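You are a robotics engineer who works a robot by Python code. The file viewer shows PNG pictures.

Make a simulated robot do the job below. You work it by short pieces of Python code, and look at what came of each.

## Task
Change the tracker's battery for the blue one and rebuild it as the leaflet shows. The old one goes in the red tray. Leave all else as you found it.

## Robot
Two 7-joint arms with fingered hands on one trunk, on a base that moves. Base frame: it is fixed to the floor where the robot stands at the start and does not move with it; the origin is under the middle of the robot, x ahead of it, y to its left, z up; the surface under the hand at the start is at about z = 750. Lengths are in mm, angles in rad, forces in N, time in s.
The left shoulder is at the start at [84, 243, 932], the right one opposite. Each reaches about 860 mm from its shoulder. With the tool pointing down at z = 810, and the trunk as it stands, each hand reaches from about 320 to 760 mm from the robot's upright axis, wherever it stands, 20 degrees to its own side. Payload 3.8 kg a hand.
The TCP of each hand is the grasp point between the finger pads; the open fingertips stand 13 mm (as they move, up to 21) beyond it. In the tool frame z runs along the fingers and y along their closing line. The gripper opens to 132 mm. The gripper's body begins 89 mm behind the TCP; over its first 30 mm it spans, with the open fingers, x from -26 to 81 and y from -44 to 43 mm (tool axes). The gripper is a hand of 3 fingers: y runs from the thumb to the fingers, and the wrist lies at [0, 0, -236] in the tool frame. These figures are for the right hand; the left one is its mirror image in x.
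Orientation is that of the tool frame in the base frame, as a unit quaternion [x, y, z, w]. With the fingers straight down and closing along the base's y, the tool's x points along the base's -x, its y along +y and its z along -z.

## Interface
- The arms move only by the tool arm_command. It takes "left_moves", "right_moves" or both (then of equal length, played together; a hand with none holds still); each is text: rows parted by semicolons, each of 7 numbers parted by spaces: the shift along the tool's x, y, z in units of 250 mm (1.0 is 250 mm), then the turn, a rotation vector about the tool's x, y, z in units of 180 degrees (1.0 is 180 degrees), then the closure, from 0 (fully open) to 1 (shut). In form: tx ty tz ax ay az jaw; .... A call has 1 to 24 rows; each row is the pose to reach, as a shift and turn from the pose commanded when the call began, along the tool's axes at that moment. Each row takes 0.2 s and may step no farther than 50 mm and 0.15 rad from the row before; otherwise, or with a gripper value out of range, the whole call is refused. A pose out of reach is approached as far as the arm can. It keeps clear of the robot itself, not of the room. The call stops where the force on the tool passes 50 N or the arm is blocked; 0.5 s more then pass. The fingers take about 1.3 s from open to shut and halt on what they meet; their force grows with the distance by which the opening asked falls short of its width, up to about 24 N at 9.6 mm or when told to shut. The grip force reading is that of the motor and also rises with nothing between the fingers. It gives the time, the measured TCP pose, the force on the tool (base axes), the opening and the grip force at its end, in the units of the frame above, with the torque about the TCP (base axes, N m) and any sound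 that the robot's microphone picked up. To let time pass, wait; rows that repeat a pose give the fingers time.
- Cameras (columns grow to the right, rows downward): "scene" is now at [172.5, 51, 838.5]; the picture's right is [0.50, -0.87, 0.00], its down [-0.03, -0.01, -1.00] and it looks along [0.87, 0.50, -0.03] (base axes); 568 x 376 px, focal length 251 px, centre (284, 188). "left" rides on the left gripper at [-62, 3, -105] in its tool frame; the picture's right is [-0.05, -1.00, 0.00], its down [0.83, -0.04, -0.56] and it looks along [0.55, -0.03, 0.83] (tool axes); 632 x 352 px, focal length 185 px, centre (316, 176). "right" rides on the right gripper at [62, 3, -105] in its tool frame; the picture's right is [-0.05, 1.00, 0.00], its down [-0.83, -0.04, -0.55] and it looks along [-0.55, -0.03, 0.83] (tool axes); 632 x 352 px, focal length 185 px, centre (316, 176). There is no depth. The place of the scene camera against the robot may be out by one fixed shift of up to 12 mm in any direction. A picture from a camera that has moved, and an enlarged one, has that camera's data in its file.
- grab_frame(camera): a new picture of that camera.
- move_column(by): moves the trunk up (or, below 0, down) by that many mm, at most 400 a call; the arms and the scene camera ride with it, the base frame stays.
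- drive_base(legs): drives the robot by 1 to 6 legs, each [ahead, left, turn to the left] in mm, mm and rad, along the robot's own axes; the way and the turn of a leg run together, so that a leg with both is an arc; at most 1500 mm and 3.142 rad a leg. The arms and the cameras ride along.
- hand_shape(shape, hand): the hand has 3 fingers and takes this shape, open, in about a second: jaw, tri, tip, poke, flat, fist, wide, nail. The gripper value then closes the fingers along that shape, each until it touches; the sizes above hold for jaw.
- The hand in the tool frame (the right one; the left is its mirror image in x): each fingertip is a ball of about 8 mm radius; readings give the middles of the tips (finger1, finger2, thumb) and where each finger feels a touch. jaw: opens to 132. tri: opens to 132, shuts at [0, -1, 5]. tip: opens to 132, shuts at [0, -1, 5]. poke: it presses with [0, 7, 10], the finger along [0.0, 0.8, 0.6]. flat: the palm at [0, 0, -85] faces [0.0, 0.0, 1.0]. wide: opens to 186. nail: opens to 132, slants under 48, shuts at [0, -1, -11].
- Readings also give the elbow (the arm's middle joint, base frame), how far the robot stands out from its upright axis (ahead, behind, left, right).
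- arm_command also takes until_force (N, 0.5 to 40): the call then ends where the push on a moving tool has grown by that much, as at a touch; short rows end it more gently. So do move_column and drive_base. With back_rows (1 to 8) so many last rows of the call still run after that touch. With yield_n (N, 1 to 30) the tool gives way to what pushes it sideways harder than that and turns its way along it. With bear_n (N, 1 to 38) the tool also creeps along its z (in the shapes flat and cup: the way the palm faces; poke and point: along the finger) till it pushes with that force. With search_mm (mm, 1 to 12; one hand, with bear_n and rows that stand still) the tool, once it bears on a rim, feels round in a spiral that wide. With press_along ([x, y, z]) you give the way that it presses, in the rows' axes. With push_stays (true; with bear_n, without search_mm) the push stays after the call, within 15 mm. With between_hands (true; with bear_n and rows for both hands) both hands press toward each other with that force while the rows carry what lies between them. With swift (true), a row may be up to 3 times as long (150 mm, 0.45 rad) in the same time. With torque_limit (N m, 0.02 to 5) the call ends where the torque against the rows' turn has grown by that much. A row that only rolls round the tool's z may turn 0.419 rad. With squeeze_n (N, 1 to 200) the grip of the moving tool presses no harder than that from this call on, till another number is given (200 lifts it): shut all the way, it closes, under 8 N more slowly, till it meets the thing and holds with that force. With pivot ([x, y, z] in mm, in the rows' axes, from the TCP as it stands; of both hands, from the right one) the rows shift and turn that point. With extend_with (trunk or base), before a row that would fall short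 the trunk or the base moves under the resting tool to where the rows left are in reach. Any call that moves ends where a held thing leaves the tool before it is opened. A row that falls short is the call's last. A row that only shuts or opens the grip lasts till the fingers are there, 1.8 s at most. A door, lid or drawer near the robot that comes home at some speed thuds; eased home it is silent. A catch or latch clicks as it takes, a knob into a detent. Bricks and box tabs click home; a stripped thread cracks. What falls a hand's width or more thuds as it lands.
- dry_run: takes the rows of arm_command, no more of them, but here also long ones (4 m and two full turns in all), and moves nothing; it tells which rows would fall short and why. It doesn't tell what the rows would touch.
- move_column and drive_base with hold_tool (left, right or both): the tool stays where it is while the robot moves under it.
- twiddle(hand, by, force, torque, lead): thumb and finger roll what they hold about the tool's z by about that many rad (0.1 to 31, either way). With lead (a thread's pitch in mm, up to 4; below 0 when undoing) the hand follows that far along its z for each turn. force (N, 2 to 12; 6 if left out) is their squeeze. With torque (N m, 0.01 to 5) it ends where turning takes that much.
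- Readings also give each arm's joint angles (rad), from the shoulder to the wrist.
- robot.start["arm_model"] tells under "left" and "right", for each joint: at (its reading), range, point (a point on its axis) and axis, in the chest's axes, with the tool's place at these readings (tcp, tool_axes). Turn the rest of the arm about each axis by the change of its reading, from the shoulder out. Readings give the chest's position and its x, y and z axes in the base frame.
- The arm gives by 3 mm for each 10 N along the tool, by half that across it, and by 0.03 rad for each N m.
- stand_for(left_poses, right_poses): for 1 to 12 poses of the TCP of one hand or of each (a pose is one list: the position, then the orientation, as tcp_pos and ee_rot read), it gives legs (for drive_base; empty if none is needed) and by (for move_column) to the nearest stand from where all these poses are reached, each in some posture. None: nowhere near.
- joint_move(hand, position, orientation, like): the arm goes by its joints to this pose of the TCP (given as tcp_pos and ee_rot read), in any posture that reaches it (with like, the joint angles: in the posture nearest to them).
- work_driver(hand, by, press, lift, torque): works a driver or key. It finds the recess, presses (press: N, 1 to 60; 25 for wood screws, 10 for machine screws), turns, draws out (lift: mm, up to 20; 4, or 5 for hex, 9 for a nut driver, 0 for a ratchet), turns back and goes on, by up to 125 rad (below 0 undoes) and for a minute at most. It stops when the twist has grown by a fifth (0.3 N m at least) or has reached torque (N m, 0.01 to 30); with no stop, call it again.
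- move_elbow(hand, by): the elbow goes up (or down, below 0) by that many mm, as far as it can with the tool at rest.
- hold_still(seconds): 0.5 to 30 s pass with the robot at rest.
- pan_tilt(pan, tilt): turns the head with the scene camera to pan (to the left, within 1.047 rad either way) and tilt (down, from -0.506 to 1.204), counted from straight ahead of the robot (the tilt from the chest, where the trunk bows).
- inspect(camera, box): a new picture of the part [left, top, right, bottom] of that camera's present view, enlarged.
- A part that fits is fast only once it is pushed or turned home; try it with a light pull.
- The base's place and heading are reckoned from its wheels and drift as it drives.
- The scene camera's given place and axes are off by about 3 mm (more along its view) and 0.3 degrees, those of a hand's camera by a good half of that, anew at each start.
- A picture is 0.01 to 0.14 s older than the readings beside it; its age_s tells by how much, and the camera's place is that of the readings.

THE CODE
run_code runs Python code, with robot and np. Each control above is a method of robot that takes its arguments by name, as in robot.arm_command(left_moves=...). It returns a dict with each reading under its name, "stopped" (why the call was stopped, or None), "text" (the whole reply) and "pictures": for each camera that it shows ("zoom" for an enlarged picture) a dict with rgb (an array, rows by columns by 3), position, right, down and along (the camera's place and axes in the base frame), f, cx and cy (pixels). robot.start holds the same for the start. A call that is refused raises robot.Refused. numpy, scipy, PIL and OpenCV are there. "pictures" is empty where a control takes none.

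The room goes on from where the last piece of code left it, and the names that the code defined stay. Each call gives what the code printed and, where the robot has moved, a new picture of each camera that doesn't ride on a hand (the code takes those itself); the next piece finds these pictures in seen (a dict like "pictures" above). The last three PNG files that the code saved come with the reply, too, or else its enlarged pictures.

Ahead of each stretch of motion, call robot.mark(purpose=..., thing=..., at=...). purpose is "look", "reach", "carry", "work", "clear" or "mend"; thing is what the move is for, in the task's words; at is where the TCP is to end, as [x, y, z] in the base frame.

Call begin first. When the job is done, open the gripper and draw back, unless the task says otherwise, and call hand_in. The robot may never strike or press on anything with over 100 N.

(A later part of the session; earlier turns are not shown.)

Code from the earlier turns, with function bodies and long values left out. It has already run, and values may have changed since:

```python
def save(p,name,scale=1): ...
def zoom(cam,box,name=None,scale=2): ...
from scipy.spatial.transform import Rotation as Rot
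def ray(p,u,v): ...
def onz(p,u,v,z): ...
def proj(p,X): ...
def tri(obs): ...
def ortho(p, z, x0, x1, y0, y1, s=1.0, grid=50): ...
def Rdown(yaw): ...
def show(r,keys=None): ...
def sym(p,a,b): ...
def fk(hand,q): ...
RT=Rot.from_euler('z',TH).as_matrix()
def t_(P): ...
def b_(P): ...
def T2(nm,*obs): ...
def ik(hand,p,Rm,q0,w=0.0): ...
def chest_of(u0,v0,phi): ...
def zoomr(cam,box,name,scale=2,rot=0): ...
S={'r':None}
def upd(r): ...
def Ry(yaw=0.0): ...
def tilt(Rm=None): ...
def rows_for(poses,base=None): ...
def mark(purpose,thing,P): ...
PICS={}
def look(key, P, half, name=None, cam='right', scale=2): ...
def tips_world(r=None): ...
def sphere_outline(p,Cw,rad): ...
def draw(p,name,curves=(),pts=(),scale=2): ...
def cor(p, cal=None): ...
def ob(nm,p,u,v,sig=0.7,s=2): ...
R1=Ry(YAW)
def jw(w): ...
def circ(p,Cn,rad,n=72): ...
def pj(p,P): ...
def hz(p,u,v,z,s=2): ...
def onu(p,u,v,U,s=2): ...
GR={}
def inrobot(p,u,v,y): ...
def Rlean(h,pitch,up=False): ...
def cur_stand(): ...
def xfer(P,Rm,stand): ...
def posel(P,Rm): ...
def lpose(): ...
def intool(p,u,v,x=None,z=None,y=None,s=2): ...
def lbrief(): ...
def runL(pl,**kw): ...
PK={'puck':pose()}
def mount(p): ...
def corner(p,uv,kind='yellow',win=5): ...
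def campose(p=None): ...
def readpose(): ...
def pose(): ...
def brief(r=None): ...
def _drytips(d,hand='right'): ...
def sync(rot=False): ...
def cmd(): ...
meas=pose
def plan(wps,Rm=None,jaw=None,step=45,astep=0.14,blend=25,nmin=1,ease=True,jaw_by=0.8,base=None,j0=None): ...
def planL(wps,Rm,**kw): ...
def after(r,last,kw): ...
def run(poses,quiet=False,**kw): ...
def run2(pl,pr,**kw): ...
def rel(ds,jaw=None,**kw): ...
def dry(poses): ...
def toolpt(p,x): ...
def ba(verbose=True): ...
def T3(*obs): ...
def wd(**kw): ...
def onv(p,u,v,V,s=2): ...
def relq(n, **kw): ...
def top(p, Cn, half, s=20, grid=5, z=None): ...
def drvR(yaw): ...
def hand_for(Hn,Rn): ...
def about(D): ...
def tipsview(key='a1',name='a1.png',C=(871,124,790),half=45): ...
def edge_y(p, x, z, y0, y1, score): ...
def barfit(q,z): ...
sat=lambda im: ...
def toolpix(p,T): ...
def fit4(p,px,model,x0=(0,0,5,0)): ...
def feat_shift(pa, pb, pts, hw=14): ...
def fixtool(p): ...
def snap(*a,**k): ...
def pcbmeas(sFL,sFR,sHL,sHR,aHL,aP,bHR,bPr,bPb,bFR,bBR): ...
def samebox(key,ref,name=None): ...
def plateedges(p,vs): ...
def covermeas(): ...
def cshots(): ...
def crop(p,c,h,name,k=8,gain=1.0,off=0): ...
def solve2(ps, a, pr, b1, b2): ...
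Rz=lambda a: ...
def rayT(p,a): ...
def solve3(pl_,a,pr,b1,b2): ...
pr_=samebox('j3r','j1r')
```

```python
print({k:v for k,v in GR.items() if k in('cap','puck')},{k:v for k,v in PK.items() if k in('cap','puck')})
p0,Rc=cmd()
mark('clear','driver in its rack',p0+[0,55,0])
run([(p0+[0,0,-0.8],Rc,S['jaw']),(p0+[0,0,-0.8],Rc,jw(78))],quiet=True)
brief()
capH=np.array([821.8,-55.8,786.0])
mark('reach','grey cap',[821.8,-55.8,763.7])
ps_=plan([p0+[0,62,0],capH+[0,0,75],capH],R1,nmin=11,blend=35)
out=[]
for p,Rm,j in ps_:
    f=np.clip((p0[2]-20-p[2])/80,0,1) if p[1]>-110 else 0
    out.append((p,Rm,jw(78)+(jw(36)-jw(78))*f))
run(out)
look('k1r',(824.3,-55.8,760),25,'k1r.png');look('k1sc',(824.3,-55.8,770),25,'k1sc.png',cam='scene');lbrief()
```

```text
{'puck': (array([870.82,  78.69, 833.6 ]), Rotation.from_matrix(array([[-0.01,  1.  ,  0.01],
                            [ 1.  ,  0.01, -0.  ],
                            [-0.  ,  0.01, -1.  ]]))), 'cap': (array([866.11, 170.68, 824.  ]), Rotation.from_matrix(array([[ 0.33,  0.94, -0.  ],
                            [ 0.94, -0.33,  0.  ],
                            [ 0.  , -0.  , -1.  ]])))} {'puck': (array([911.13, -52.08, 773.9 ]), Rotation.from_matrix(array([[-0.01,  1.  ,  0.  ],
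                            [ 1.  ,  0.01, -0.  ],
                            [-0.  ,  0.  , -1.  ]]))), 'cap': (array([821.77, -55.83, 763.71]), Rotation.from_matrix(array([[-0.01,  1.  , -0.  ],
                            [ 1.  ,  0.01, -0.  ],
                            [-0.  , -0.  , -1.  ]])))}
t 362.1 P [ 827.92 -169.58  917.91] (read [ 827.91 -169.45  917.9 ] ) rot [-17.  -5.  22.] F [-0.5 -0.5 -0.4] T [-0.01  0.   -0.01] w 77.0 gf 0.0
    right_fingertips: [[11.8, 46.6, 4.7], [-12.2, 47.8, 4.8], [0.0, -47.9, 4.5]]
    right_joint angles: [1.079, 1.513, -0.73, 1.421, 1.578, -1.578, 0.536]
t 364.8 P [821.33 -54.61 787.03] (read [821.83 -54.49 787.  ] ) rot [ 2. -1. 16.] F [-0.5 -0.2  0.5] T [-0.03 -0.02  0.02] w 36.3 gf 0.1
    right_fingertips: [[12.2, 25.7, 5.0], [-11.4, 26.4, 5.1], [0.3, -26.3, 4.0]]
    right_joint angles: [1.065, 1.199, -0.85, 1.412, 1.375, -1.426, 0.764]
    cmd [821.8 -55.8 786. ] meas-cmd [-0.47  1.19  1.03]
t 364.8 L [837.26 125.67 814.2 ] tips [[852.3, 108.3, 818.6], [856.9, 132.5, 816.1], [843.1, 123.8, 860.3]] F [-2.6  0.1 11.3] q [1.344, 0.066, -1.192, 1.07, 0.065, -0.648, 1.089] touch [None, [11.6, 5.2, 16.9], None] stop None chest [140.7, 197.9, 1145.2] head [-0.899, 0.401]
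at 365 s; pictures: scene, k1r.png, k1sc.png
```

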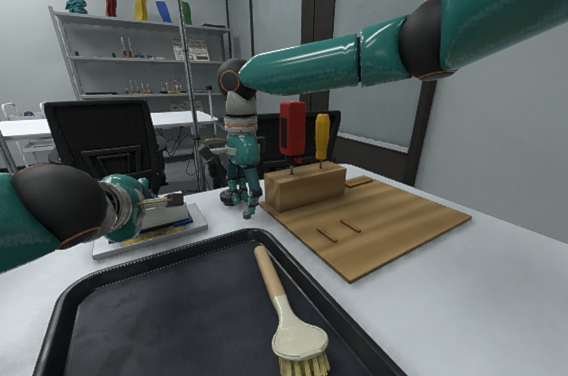

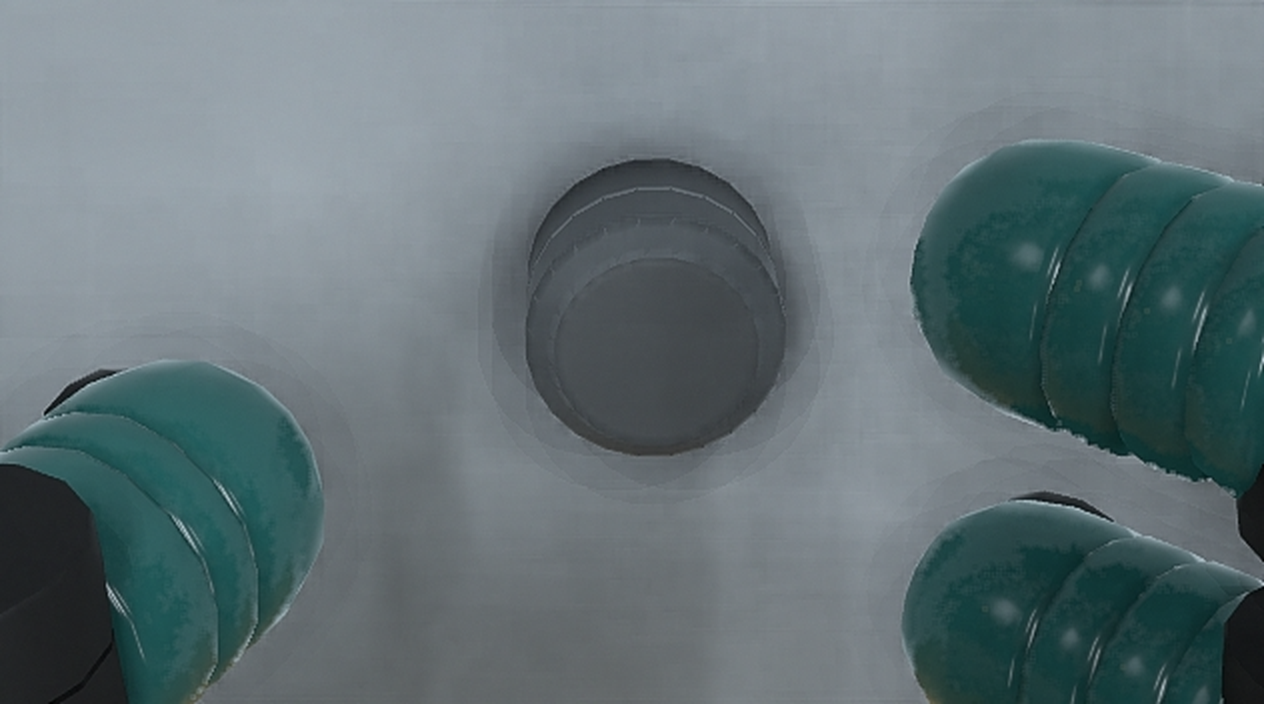

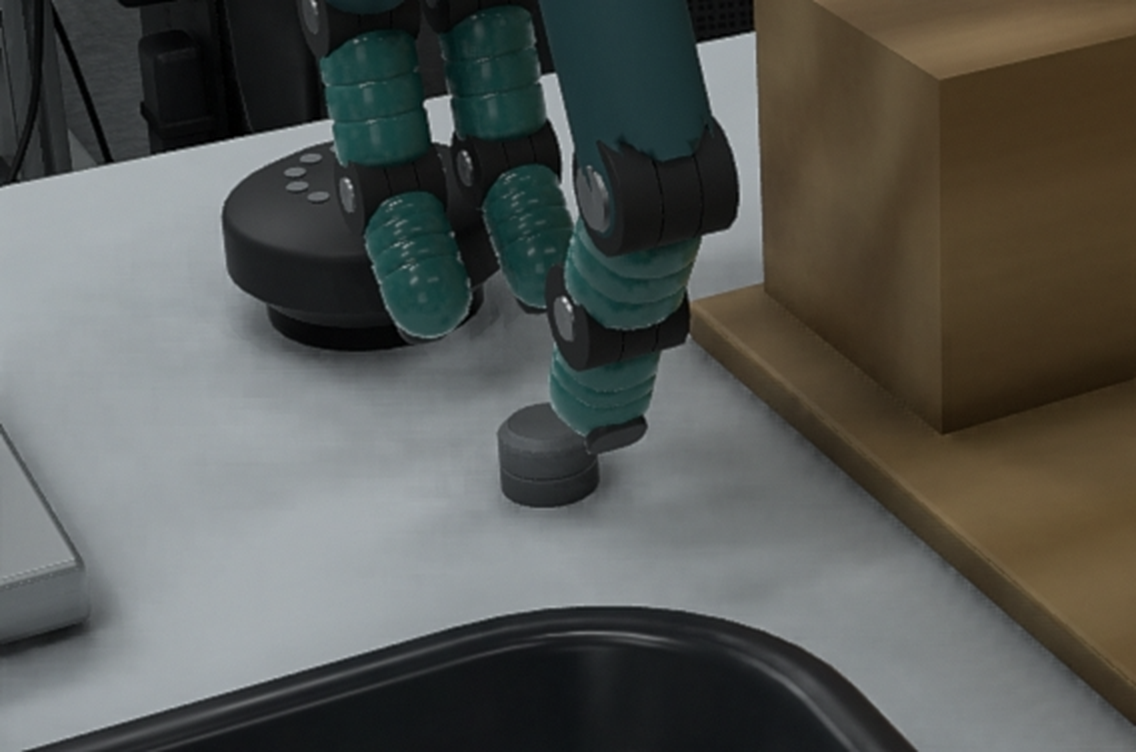

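```python
p=PICS['k1r']
print(hz(p,657,353,763.3),hz(p,555,353,763.3),hz(p,760,353,763.3),hz(p,657,258,763.3),hz(p,657,448,763.3))
print('bottom near',hz(p,652,158,750),'T3',T3((p,657,353),(PICS['k1sc'],547,421)))
print(S['r']['left_fingertips'],S['r']['left_grip_width'],lpose()[1].as_matrix().round(2), [l for l in S['r']['text'].split('\n') if 'left_still' in l])
look('l0',(856,120,820),45,'l0.png',cam='left');
```

```text
[824.72 -56.08 763.3 ] [817.73 -55.85 763.3 ] [831.79 -56.32 763.3 ] [824.81 -49.15 763.3 ] [824.64 -63.43 763.3 ]
bottom near [824.92 -47.11 750.  ] T3 (array([824.66, -56.56, 763.8 ]), [0.65, 0.65])
[[-12.2, 13.0, 15.2], [12.3, 9.5, 14.0], [0.1, 43.7, -16.0]] 0.0 [[ 0.29  0.44  0.85]
 [ 0.96 -0.14 -0.26]
 [ 0.    0.89 -0.47]] ['left_still pressing with: 12']
at 365 s; pictures: l0.png
```

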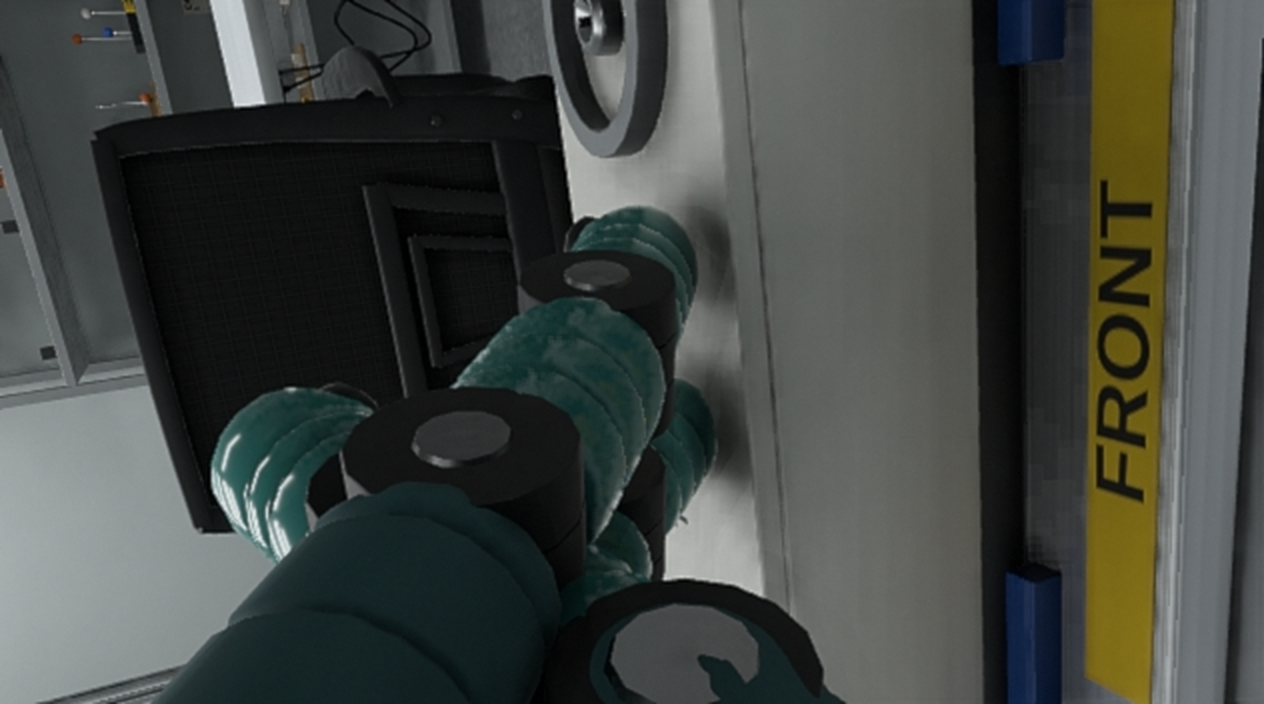

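```python
G=np.array([822.2,-56.2,763.9])
mark('reach','grey cap',G)
run(plan([G],R1,jw(30),nmin=3),quiet=True);brief()
run([(G,R1,1.0)],squeeze_n=18)
look('k2r',(824.3,-55.8,760),25,'k2r.png');
```

```text
t 365.9 P [822.89 -54.16 763.35] (read [821.99 -54.34 764.1 ] ) rot [ 2. -0. 18.] F [-0.3 -0.6  2.5] T [-0.02 -0.02 -0.01] w 28.1 gf 0.0
    right_fingertips: [[11.3, 22.2, 5.3], [-12.0, 21.7, 5.6], [0.1, -21.5, 4.3]]
    right_touch: [[11.2, 21.2, 14.0], [-13.0, 21.1, 14.4], -]
    right_joint angles: [1.044, 1.166, -0.86, 1.372, 1.351, -1.389, 0.747]
t 367.2 P [822.64 -54.31 763.41] (read [821.83 -54.49 764.2 ] ) rot [ 2.  1. 17.] F [0.2 0.  1.4] T [ 0.03  0.02 -0.01] w 9.4 gf 18.1
    right_mean force: [0.56, 0.12, 2.22]
    right_fingertips: [[12.4, 10.4, 4.6], [-11.8, 12.8, 5.7], [-0.5, -12.9, 4.4]]
    right_touch: [[7.2, 7.1, 5.3], [-7.5, 8.2, 4.9], [0.1, -8.1, 5.9]]
    right_joint angles: [1.044, 1.168, -0.86, 1.374, 1.351, -1.391, 0.749]
    cmd [822.2 -56.2 763.9] meas-cmd [ 0.44  1.89 -0.49]
at 367 s; pictures: scene, k2r.png
```

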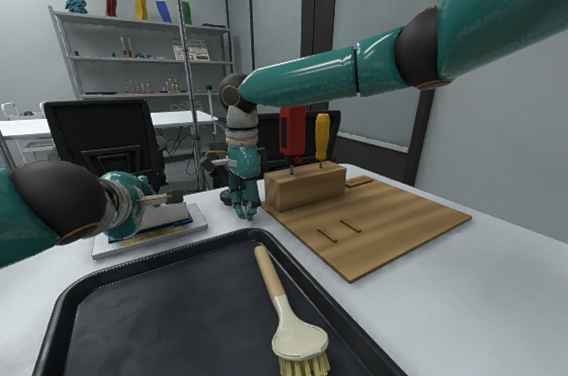

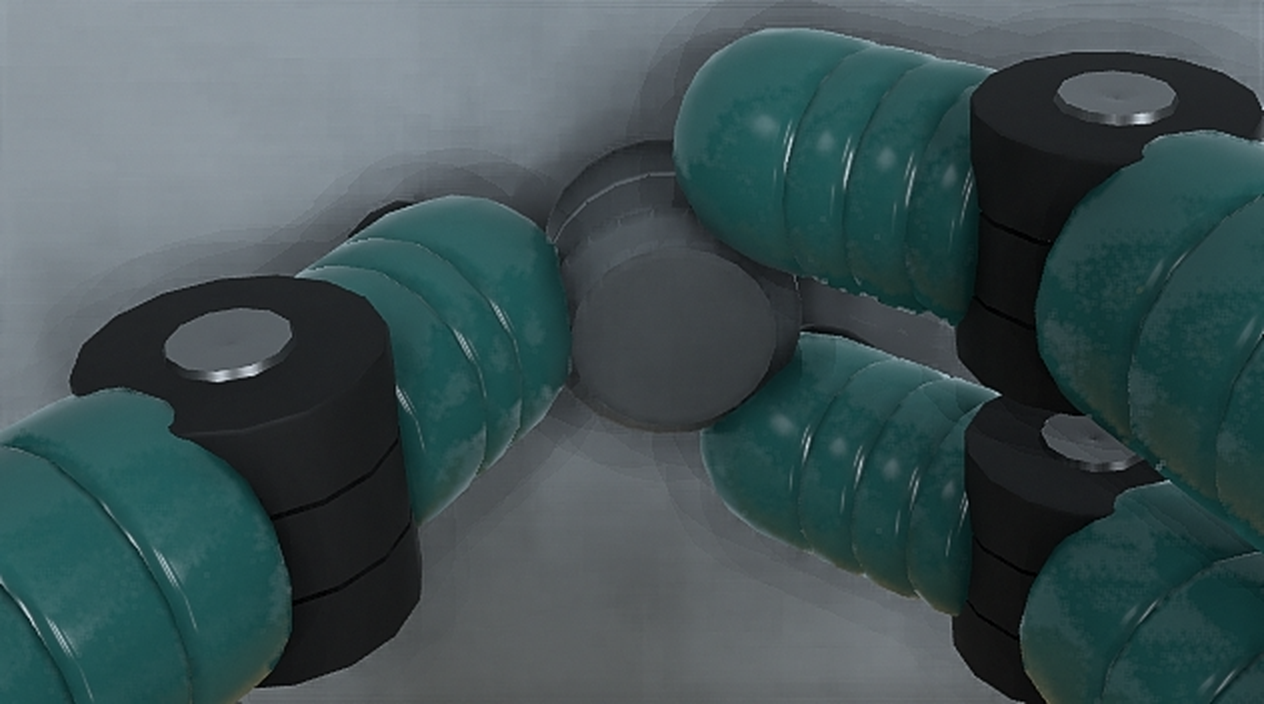

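```python
p=PICS['k2r'];Pm,Rm=meas();ztop=Pm[2]-763.3
capT=intool(p,671,337,z=ztop);print('cap top in tool',capT,intool(p,572,337,z=ztop),intool(p,770,337,z=ztop))
Rcap=Ry(-0.34);sL2=np.array([870.9,169.9,814.5])
Pf=sL2-Rcap.apply([capT[0],capT[1],0]);Pf[2]=862
mark('carry','grey cap onto the left screw',[Pf[0],Pf[1],824])
p0,Rc=cmd()
run(plan([p0+[0,0,55],[885,40,880],[900,135,888],Pf+[0,0,10],Pf],Rcap,nmin=13,blend=35))
look('m1r',sL2,25,'m1r.png');snap('m1w',[150,0,480,184],'m1w.png',cam='right');lbrief()
```

```text
cap top in tool [-0.61  2.37  0.11] [-0.26 -4.44  0.11] [-0.95  9.17  0.11]
t 370.4 P [869.01 169.36 862.7 ] (read [869.28 169.16 862.6 ] ) rot [   3.   -5. -336.] F [ 0.1 -0.5 -0.6] T [ 0.01 -0.    0.01] w 9.5 gf 18.1
    right_fingertips: [[12.4, 10.4, 4.6], [-11.8, 12.8, 5.7], [0.1, -12.6, 3.9]]
    right_touch: [[6.9, 8.1, 5.3], [-6.9, 8.3, 5.1], [-0.4, -6.2, 2.8]]
    right_joint angles: [1.545, 0.651, -0.932, 0.843, 1.255, -1.611, 1.171]
    cmd [868.87 171.26 862.  ] meas-cmd [ 0.14 -1.9   0.7 ]
t 370.4 L [838.18 125.   815.4 ] tips [[849.2, 108.7, 815.4], [856.5, 131.8, 815.9], [845.4, 123.1, 862.8]] F [ 2.6 -1.1 12.2] q [1.344, 0.065, -1.189, 1.066, 0.066, -0.639, 1.087] touch [[-11.8, 1.9, 15.8], [12.3, 1.7, 16.3], None] stop None chest [141.3, 197.9, 1145.5] head [-0.899, 0.401]
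at 370 s; pictures: scene, m1r.png, m1w.png
```

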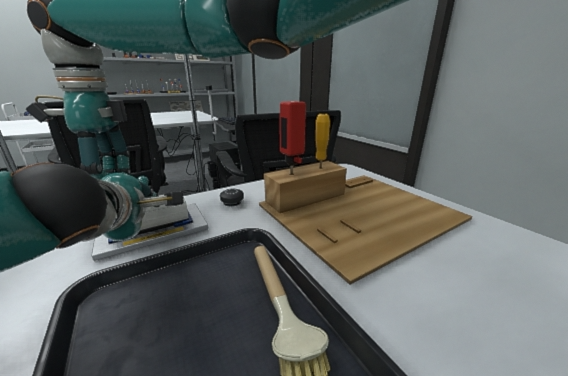

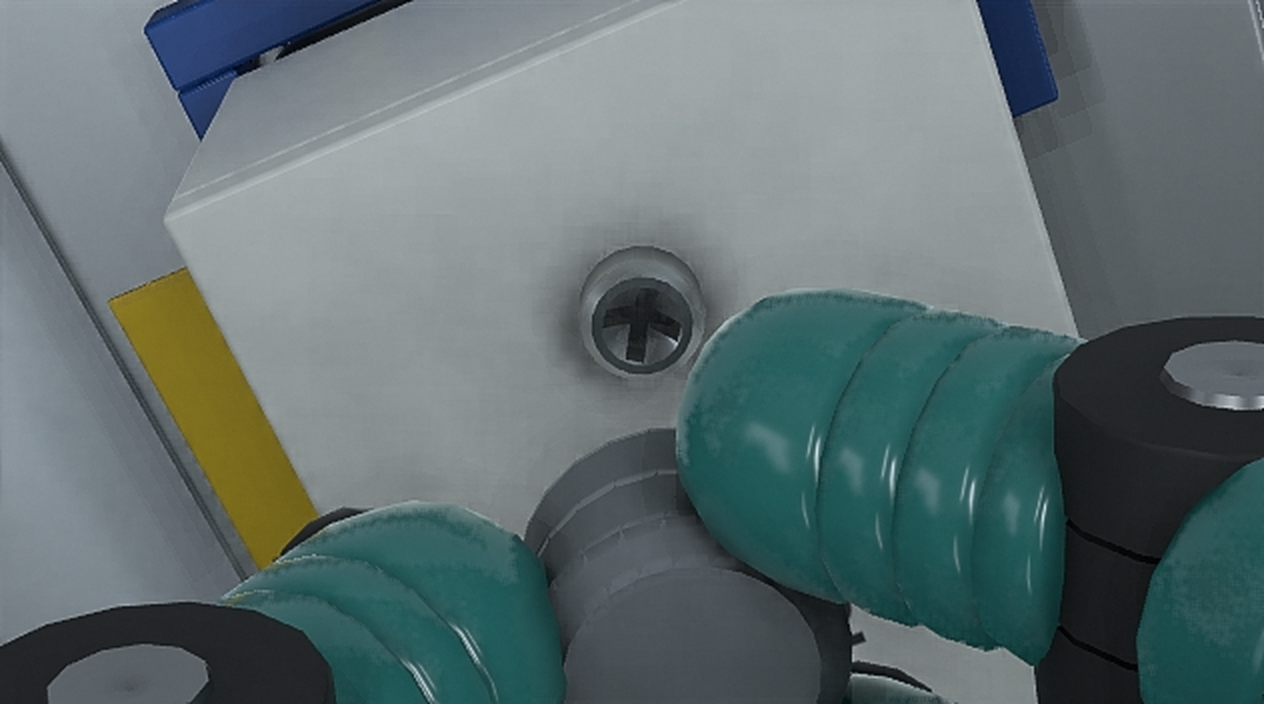

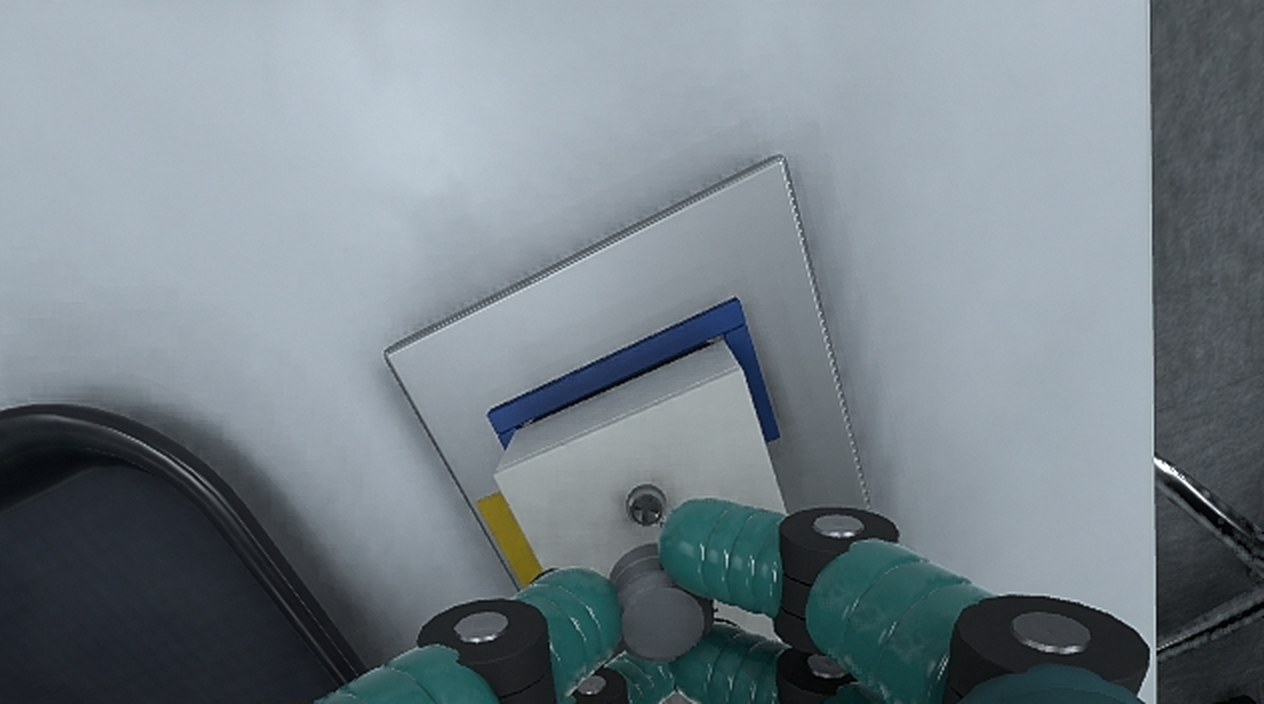

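```python
p=PICS['m1r'];Pm,Rm=meas()
zs=Pm[2]-814.5
sc=intool(p,642,326,z=zs);print('screw in tool',sc,'table',hz(p,642,326,814.5))
print('screw rim',[intool(p,*a,z=zs).round(1) for a in [(592,326),(692,326),(642,278),(642,374)]])
def fitc(pts,r=None):
    from scipy.optimize import least_squares
    pts=np.array(pts)[:,:2]
    f=(lambda x:np.linalg.norm(pts-x[:2],axis=1)-(r if r else x[2]))
    s=least_squares(f,np.r_[pts.mean(0)+[-4,2],9.] if not r else pts.mean(0)+[-4,2]);return s.x,s.fun
p2=look('m1c',Pm+Rm.apply([0,2,6]),14,'m1c.png')
print(fitc([intool(p,*a,z=13.4) for a in [(527,531),(541,499),(560,478),(585,456),(610,441),(640,432),(672,429)]],9.0))
```

```text
screw in tool [ 0.86  1.37 48.2 ] table [870.53 169.94 814.5 ]
screw rim [array([ 1. , -2.2, 48.2]), array([ 0.7,  5. , 48.2]), array([ 4.4,  1.5, 48.2]), array([-2.8,  1.2, 48.2])]
(array([-0.88,  2.62]), array([ 0.01,  0.04, -0.08, -0.02,  0.06,  0.02, -0.03]))
at 370 s; pictures: m1c.png
```

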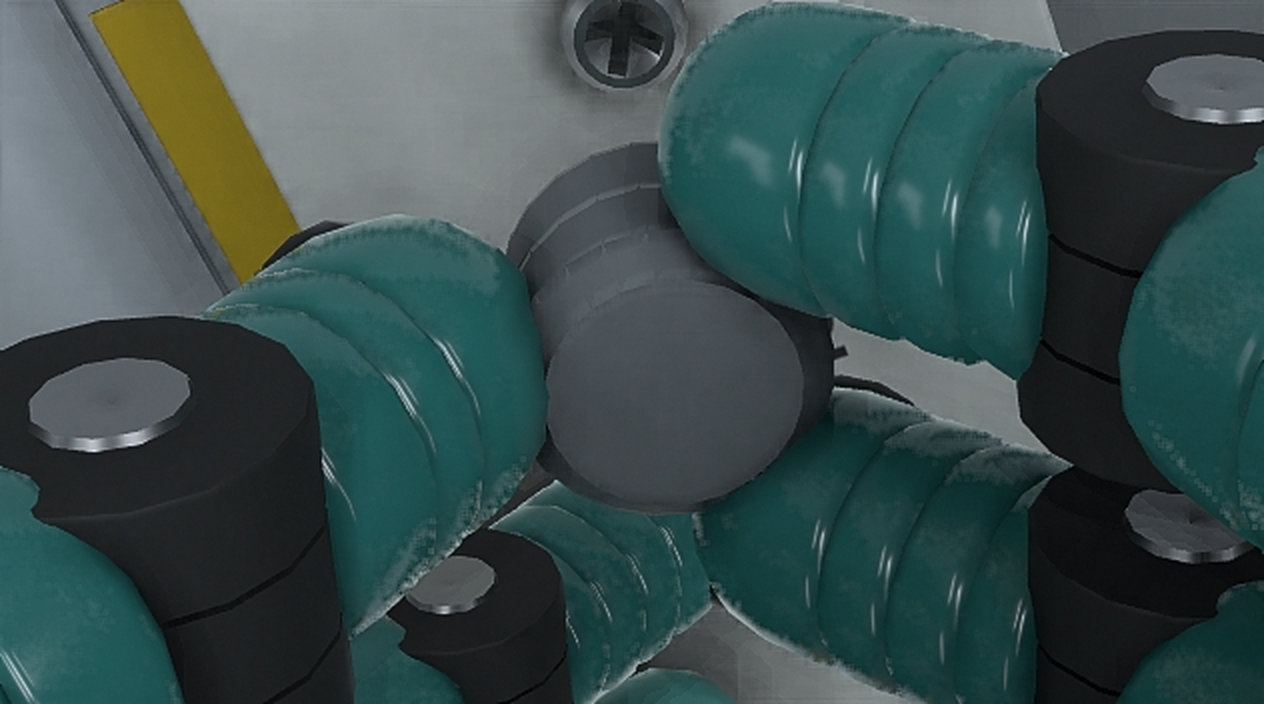

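```python
print('cap top',intool(PICS['m1c'],676,390,z=0.1))
capB=np.array([-0.8,2.55,13.4])
pw=look('m1x',[870,185,810],32,'m1x.png')
Pf=cmd()[0]+[-0.45,0.2,0];Pf[2]=830.5
run(plan([Pf],nmin=3))
look('m2x',[870,185,810],32,'m2x.png');
```

```text
cap top [-0.5   3.36  0.1 ]
t 371.4 P [867.27 170.94 829.22] (read [866.74 172.05 829.4 ] ) rot [   4.   -4. -334.] F [ 0.2 -0.7  1. ] T [ 0.04 -0.01 -0.01] w 9.5 gf 17.8
    right_fingertips: [[12.4, 10.4, 4.6], [-11.8, 12.8, 5.7], [0.1, -12.6, 3.9]]
    right_touch: [[6.9, 8.1, 4.8], [-8.0, 7.5, 5.6], [-0.3, -5.8, 3.2]]
    right_joint angles: [1.508, 0.616, -0.939, 0.799, 1.232, -1.557, 1.152]
    cmd [868.42 171.46 830.5 ] meas-cmd [-1.15 -0.52 -1.28]
at 371 s; pictures: scene, m1x.png, m2x.png
```

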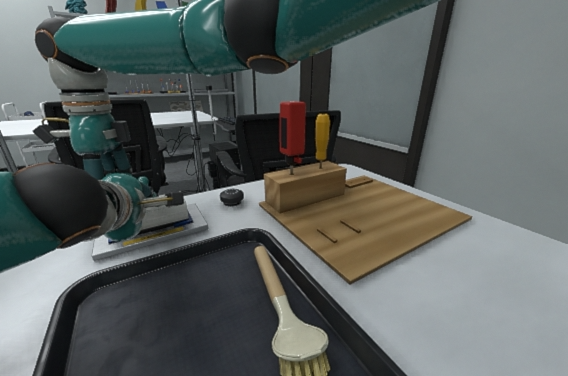

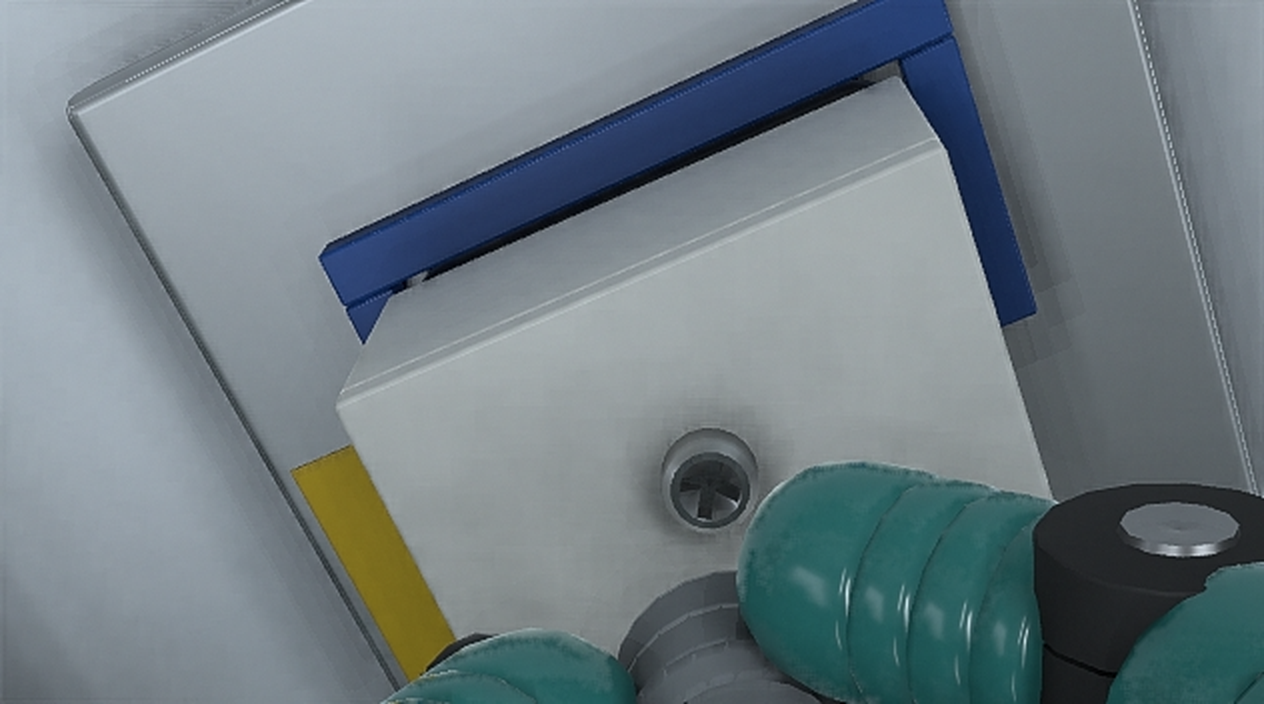

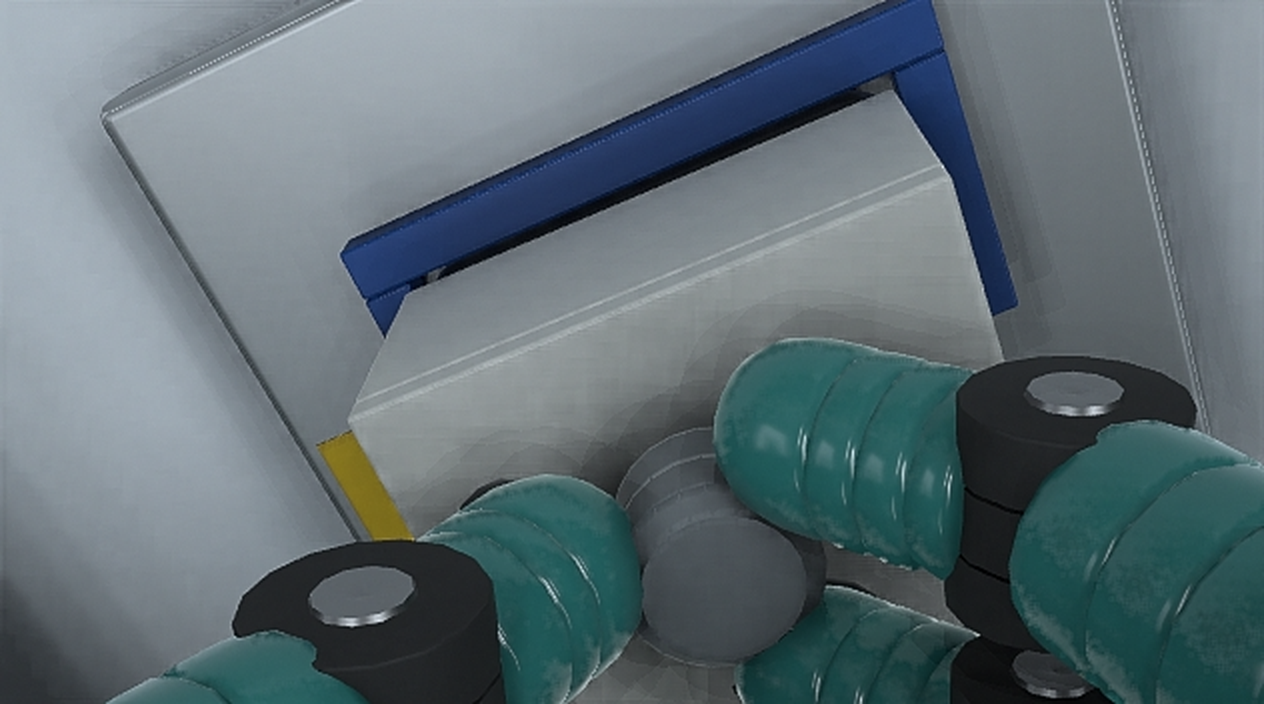

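```python
a,b=PICS['m1x'],PICS['m2x']
c1=[hz(a,337,405,809.7),hz(a,946,150,809.7)];s1=hz(a,710,490,814.5)
c2=[hz(b,349,420,809.7),hz(b,950,176,809.7)]
print(c1,s1,c2,np.linalg.norm(c1[0]-c1[1]),np.linalg.norm(c2[0]-c2[1]))
s2=s1+np.mean(c2,0)-np.mean(c1,0)
Rq=Rot.from_quat(b['q']);Pm,Rm=meas()
cb=fitc([hz(b,*x,Pm[2]-13.4) for x in [(617,497),(626,474),(645,452),(672,435),(700,428)]],9.0);print('cap bottom',cb)
print('cap top',hz(b,724,583,Pm[2]-0.1),'screw',s2)
p=PICS['m1c']
print('top fit',fitc([intool(p,*x,z=0.1) for x in [(547,398),(566,335),(612,296),(680,279),(748,294),(793,340),(804,388),(782,452),(735,486),(665,500),(600,486),(562,447)]]))
print('shoulder',fitc([intool(p,*x,z=2.3) for x in [(533,303),(560,270),(600,244),(650,230),(833,365),(815,425),(670,513),(600,498)]]))
print('bottom',fitc([intool(p,*x,z=13.4) for x in [(507,252),(522,213),(555,177),(600,152),(650,143)]],9.0))
```

```text
[array([841.32, 188.8 , 809.7 ]), array([899.61, 188.64, 809.7 ])] [870.56 170.01 814.5 ] [array([841.58, 187.55, 809.7 ]), array([899.31, 187.73, 809.7 ])] 58.283781160272504 57.72650383258438
cap bottom (array([864.47, 183.88]), array([ 1.42, -0.51, -1.45, -0.59,  1.41]))
cap top [870.87 168.72 829.12] screw [870.54 168.93 814.5 ]
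top fit (array([-0.74,  3.32,  6.97]), array([-0.01, -0.05, -0.09, -0.04,  0.11,  0.05, -0.02,  0.04, -0.12, -0.12,  0.2 ,  0.05]))
shoulder (array([-0.88,  3.12,  8.87]), array([-0.11, -0.01,  0.05,  0.06,  0.06, -0.15,  0.12, -0.02]))
bottom (array([-0.89,  2.56]), array([-0.05,  0.04,  0.02,  0.02, -0.04]))
at 371 s; pictures: none, as the robot has not moved
```

```python
def rays_t(p,pts):
    out=[]
    for x in pts:
        o,d=ray(cor(p),x[0]/2,x[1]/2);out.append((t_(o),t_(d)))
    return out
def scaled(p,c,W=58.1):
    (o,d1),(_,d2)=rays_t(p,c);q1,q2=d1/-d1[2],d2/-d2[2];h=W/np.linalg.norm(q1-q2);return o,h,o+q1*h,o+q2*h
o,h,A1,B1=scaled(a,[(337,405),(946,150)]);(o,d),=rays_t(a,[(710,490)]);s1=o+d/-d[2]*(h-4.8);off=s1-(A1+B1)/2;print(A1,B1,s1,off)
o,h,A2,B2=scaled(b,[(349,420),(950,176)]);s2=(A2+B2)/2+off
pb=cor(b);Tb=t_(b['tcp']);Rb=Rot.from_matrix(RT.T)*Rot.from_quat(b['q'])
capB=np.array([-0.89,2.56,13.4]);capTp=np.array([-0.74,3.32,0.1])
print(A2,B2,'screw',s2,'cap bottom',Tb+Rb.apply(capB),'top',Tb+Rb.apply(capTp),'offset',s2-(Tb+Rb.apply(capB)))
```

```text
[841.48 188.91 810.2 ] [899.58 188.75 810.2 ] [870.62 170.19 815.  ] [  0.1  -18.65   4.8 ]
[841.28 187.3  808.9 ] [899.38 187.49 808.9 ] screw [870.43 168.75 813.7 ] cap bottom [869.97 168.18 815.64] top [870.69 168.03 828.94] offset [ 0.45  0.57 -1.94]
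at 371 s; pictures: none, as the robot has not moved
```

```python
p0,Rc=cmd();b0=p0+Rc.apply(capB)
ax=(capB-capTp)/np.linalg.norm(capB-capTp);cur=Rc.apply(ax);Rn=Rot.from_rotvec(np.cross(cur,[0,0,-1.])*0.8)*Rc
mark('work','press the grey cap on',p0+[0,0,-7])
poses=[(b0+[0.1,0.35,-d]-Rn.apply(capB),Rn,1.0) for d in [0.3,1.5,3,4.5,6,7.5,9,10.5,12]]
r=run(poses,until_force=12)
lbrief()
samebox('m3x','m2x','m3x.png');
```

```text
t 374.0 P [867.01 171.57 824.5 ] (read [867.09 172.13 824.3 ] ) rot [   5.  -45. -343.] F [-0.6  0.7  2.8] T [-0.03 -0.01  0.03] w 9.6 gf 17.9
    right_fingertips: [[11.9, 9.6, 3.8], [-11.8, 12.8, 5.7], [0.1, -12.6, 3.9]]
    right_touch: [[7.0, 8.2, 4.9], [-7.1, 8.9, 5.2], [-0.7, -6.4, 2.8]]
    right_joint angles: [1.484, 0.634, -0.942, 0.869, 1.197, -1.534, 1.203]
    stopped in row 9 (right hand): the force on the tool changed by as much as was asked; the commanded pose now lies on the row's line, as far along as the tool got
    cmd [867.85 171.48 825.33] meas-cmd [-0.85  0.08 -0.83]
t 374.0 L [837.5  125.47 813.9 ] tips [[849.8, 109.3, 815.3], [856.6, 132.0, 815.5], [842.0, 123.3, 861.4]] F [ 0.1 -0.1 12.7] q [1.34, 0.063, -1.187, 1.065, 0.063, -0.639, 1.087] touch [[-12.0, 4.6, 17.0], [11.8, 3.8, 16.8], None] stop stopped in row 9 (right hand): the force on the tool changed by as much as was asked; the commanded pose now lies on the row's line, as far along as the tool got chest [140.7, 197.7, 1145.4] head [-0.899, 0.401]
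at 374 s; pictures: scene, m3x.png
```

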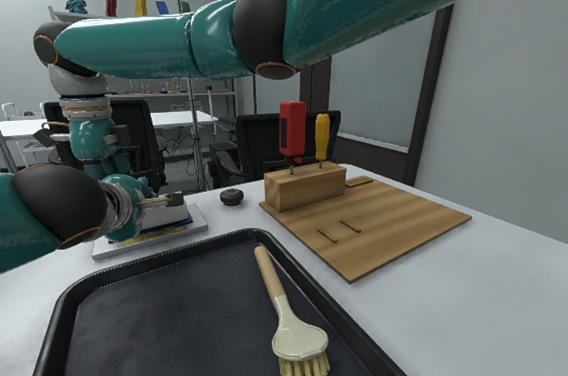

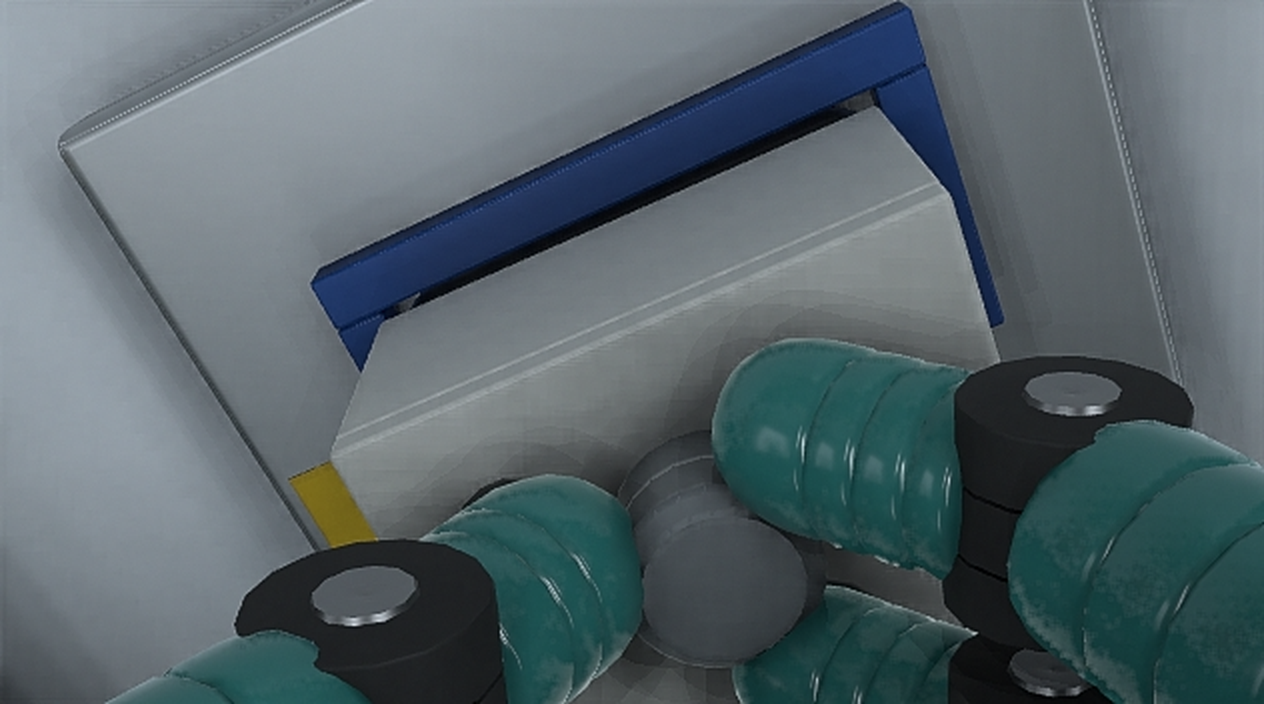

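```python
def capstate(b,c):
    o,h,A2,B2=scaled(b,c);s2=(A2+B2)/2+off
    Tb=t_(b['tcp']);Rb=Rot.from_matrix(RT.T)*Rot.from_quat(b['q'])
    print('cover z',A2[2].round(2),'screw',s2,'cap bottom',Tb+Rb.apply(capB),'top',Tb+Rb.apply(capTp),'gap',((Tb+Rb.apply(capB))[2]-A2[2]).round(2))
capstate(PICS['m3x'],[(332,454),(949,196)])
p=samebox('m3c','m1c','m3c.png')
print(S['r']['text'])
```

```text
cover z 809.91 screw [869.56 169.57 814.71] cap bottom [869.63 169.27 811.41] top [869.8  169.19 824.73] gap 1.5
t: 374.0
left_tcp_pos: [739.2, 413.2, 813.9]
left_ee_rot: [0.587, 0.622, 0.377, 0.356]
left_wrist_force: [0.1, -0.1, 12.7]
left_still pressing with: 12
left_ft_torque: [0.06, -0.17, 0.03]
left_grip_width: 0.3
left_finger_force: 0.0
left_shape: flat
left_fingertips: [[-11.8, 8.9, 14.0], [11.9, 9.0, 13.7], [-0.7, 44.4, -17.6]]
left_touch: [[-12.0, 4.6, 17.0], [11.8, 3.8, 16.8], -]
left_joint angles: [1.34, 0.063, -1.187, 1.065, 0.063, -0.639, 1.087]
left_elbow: [262.6, 518.1, 978.3]
right_tcp_pos: [750.4, 467.3, 824.3]
right_ee_rot: [0.7, 0.713, 0.02, 0.011]
right_wrist_force: [-0.8, 0.4, 2.8]
right_ft_torque: [-0.02, -0.02, 0.03]
right_grip_width: 9.6
right_finger_force: 17.9
right_shape: jaw
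right_fingertips: [[11.9, 9.6, 3.8], [-11.8, 12.8, 5.7], [0.1, -12.6, 3.9]]
right_touch: [[7.0, 8.2, 4.9], [-7.1, 8.9, 5.2], [-0.7, -6.4, 2.8]]
right_joint angles: [1.484, 0.634, -0.942, 0.869, 1.197, -1.534, 1.203]
right_elbow: [614.0, 195.2, 1071.3]
right joints allow a turn about the tool's z of: [1.92, -4.189]
trunk travel left (down, up): [-441.0, 40.0]
robot x, y, heading: [130.8, 191.5, 0.731]
stands out: [709.0, 280.0, 314.0, 394.0]
chest position: [140.7, 197.7, 1145.4]
chest axes: [[0.71, 0.6406, -0.2926], [-0.67, 0.7424, -0.0004], [0.2169, 0.1963, 0.9562]]
head pan, tilt: [-0.899, 0.401]
stopped in row 9 (right hand): the force on the tool changed by as much as was asked; the commanded pose now lies on the row's line, as far along as the tool got
at 374 s; pictures: m3c.png
```

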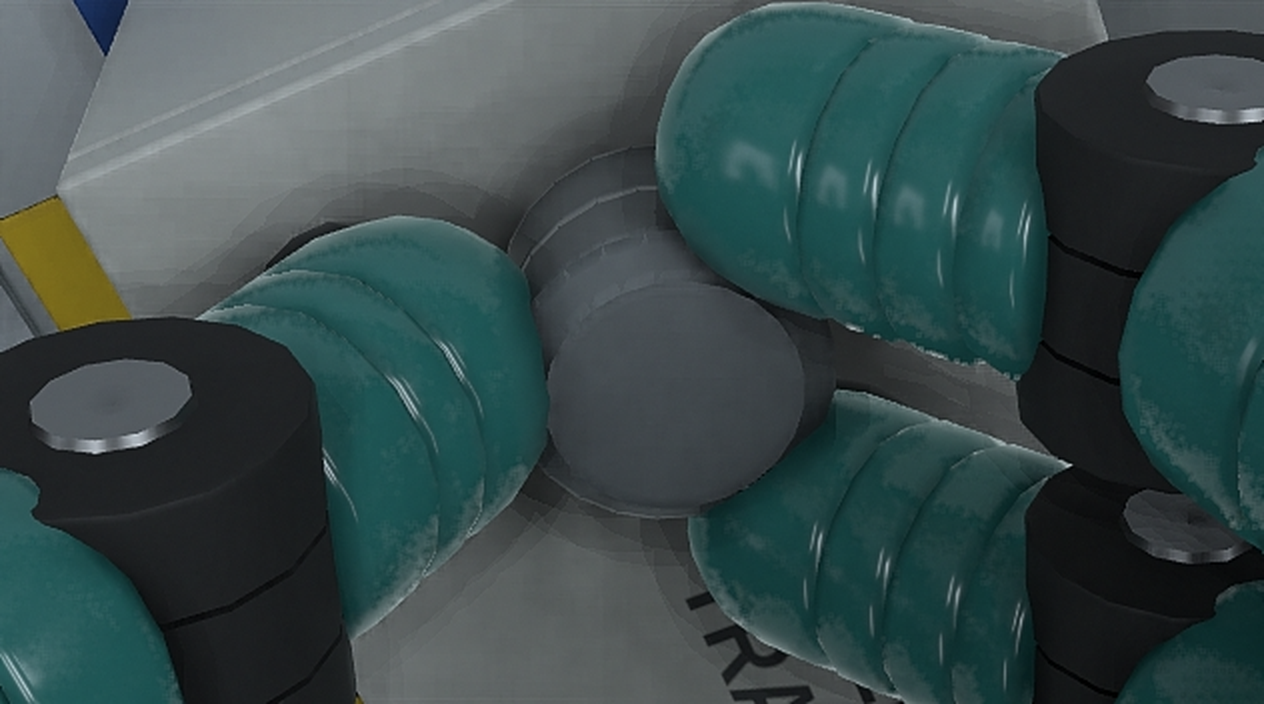

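```python
p0,Rc=cmd()
r=rel([[0,0,-2],[0,0,-4]]+[[0,0,-4]]*5,bear_n=20,squeeze_n=200,press_along=[float(x) for x in Rc.inv().apply([0,0,-1])])
samebox('m4x','m2x','m4x.png');samebox('m4c','m1c','m4c.png');lbrief()
```

```text
t 375.6 P [866.4  171.58 823.6 ] (read [866.61 171.14 823.7 ] ) rot [   6.  -47. -342.] F [-4.2 -1.5 18. ] T [-0.05  0.12  0.01] w 10.6 gf 23.7
    right_mean force: [-1.95, -2.44, 21.38]
    right_fingertips: [[11.9, 9.6, 3.8], [-12.1, 11.3, 4.9], [0.6, -11.3, 2.6]]
    right_touch: [[6.9, 8.6, 4.1], [-8.1, 8.7, 5.7], [-1.2, -7.0, 5.6]]
    right_joint angles: [1.482, 0.627, -0.941, 0.859, 1.194, -1.531, 1.197]
    cmd [866.93 171.2  814.1 ] meas-cmd [-0.53  0.38  9.5 ]
t 375.6 L [836.4  125.68 813.3 ] tips [[848.7, 109.6, 814.8], [855.5, 132.3, 814.9], [842.0, 124.2, 861.8]] F [ 3.5  1.1 11.7] q [1.339, 0.059, -1.187, 1.058, 0.059, -0.637, 1.091] touch [[-11.7, 3.6, 16.3], [12.6, 3.7, 17.3], None] stop None chest [139.9, 197.9, 1145.3] head [-0.899, 0.401]
at 376 s; pictures: scene, m4x.png, m4c.png
```

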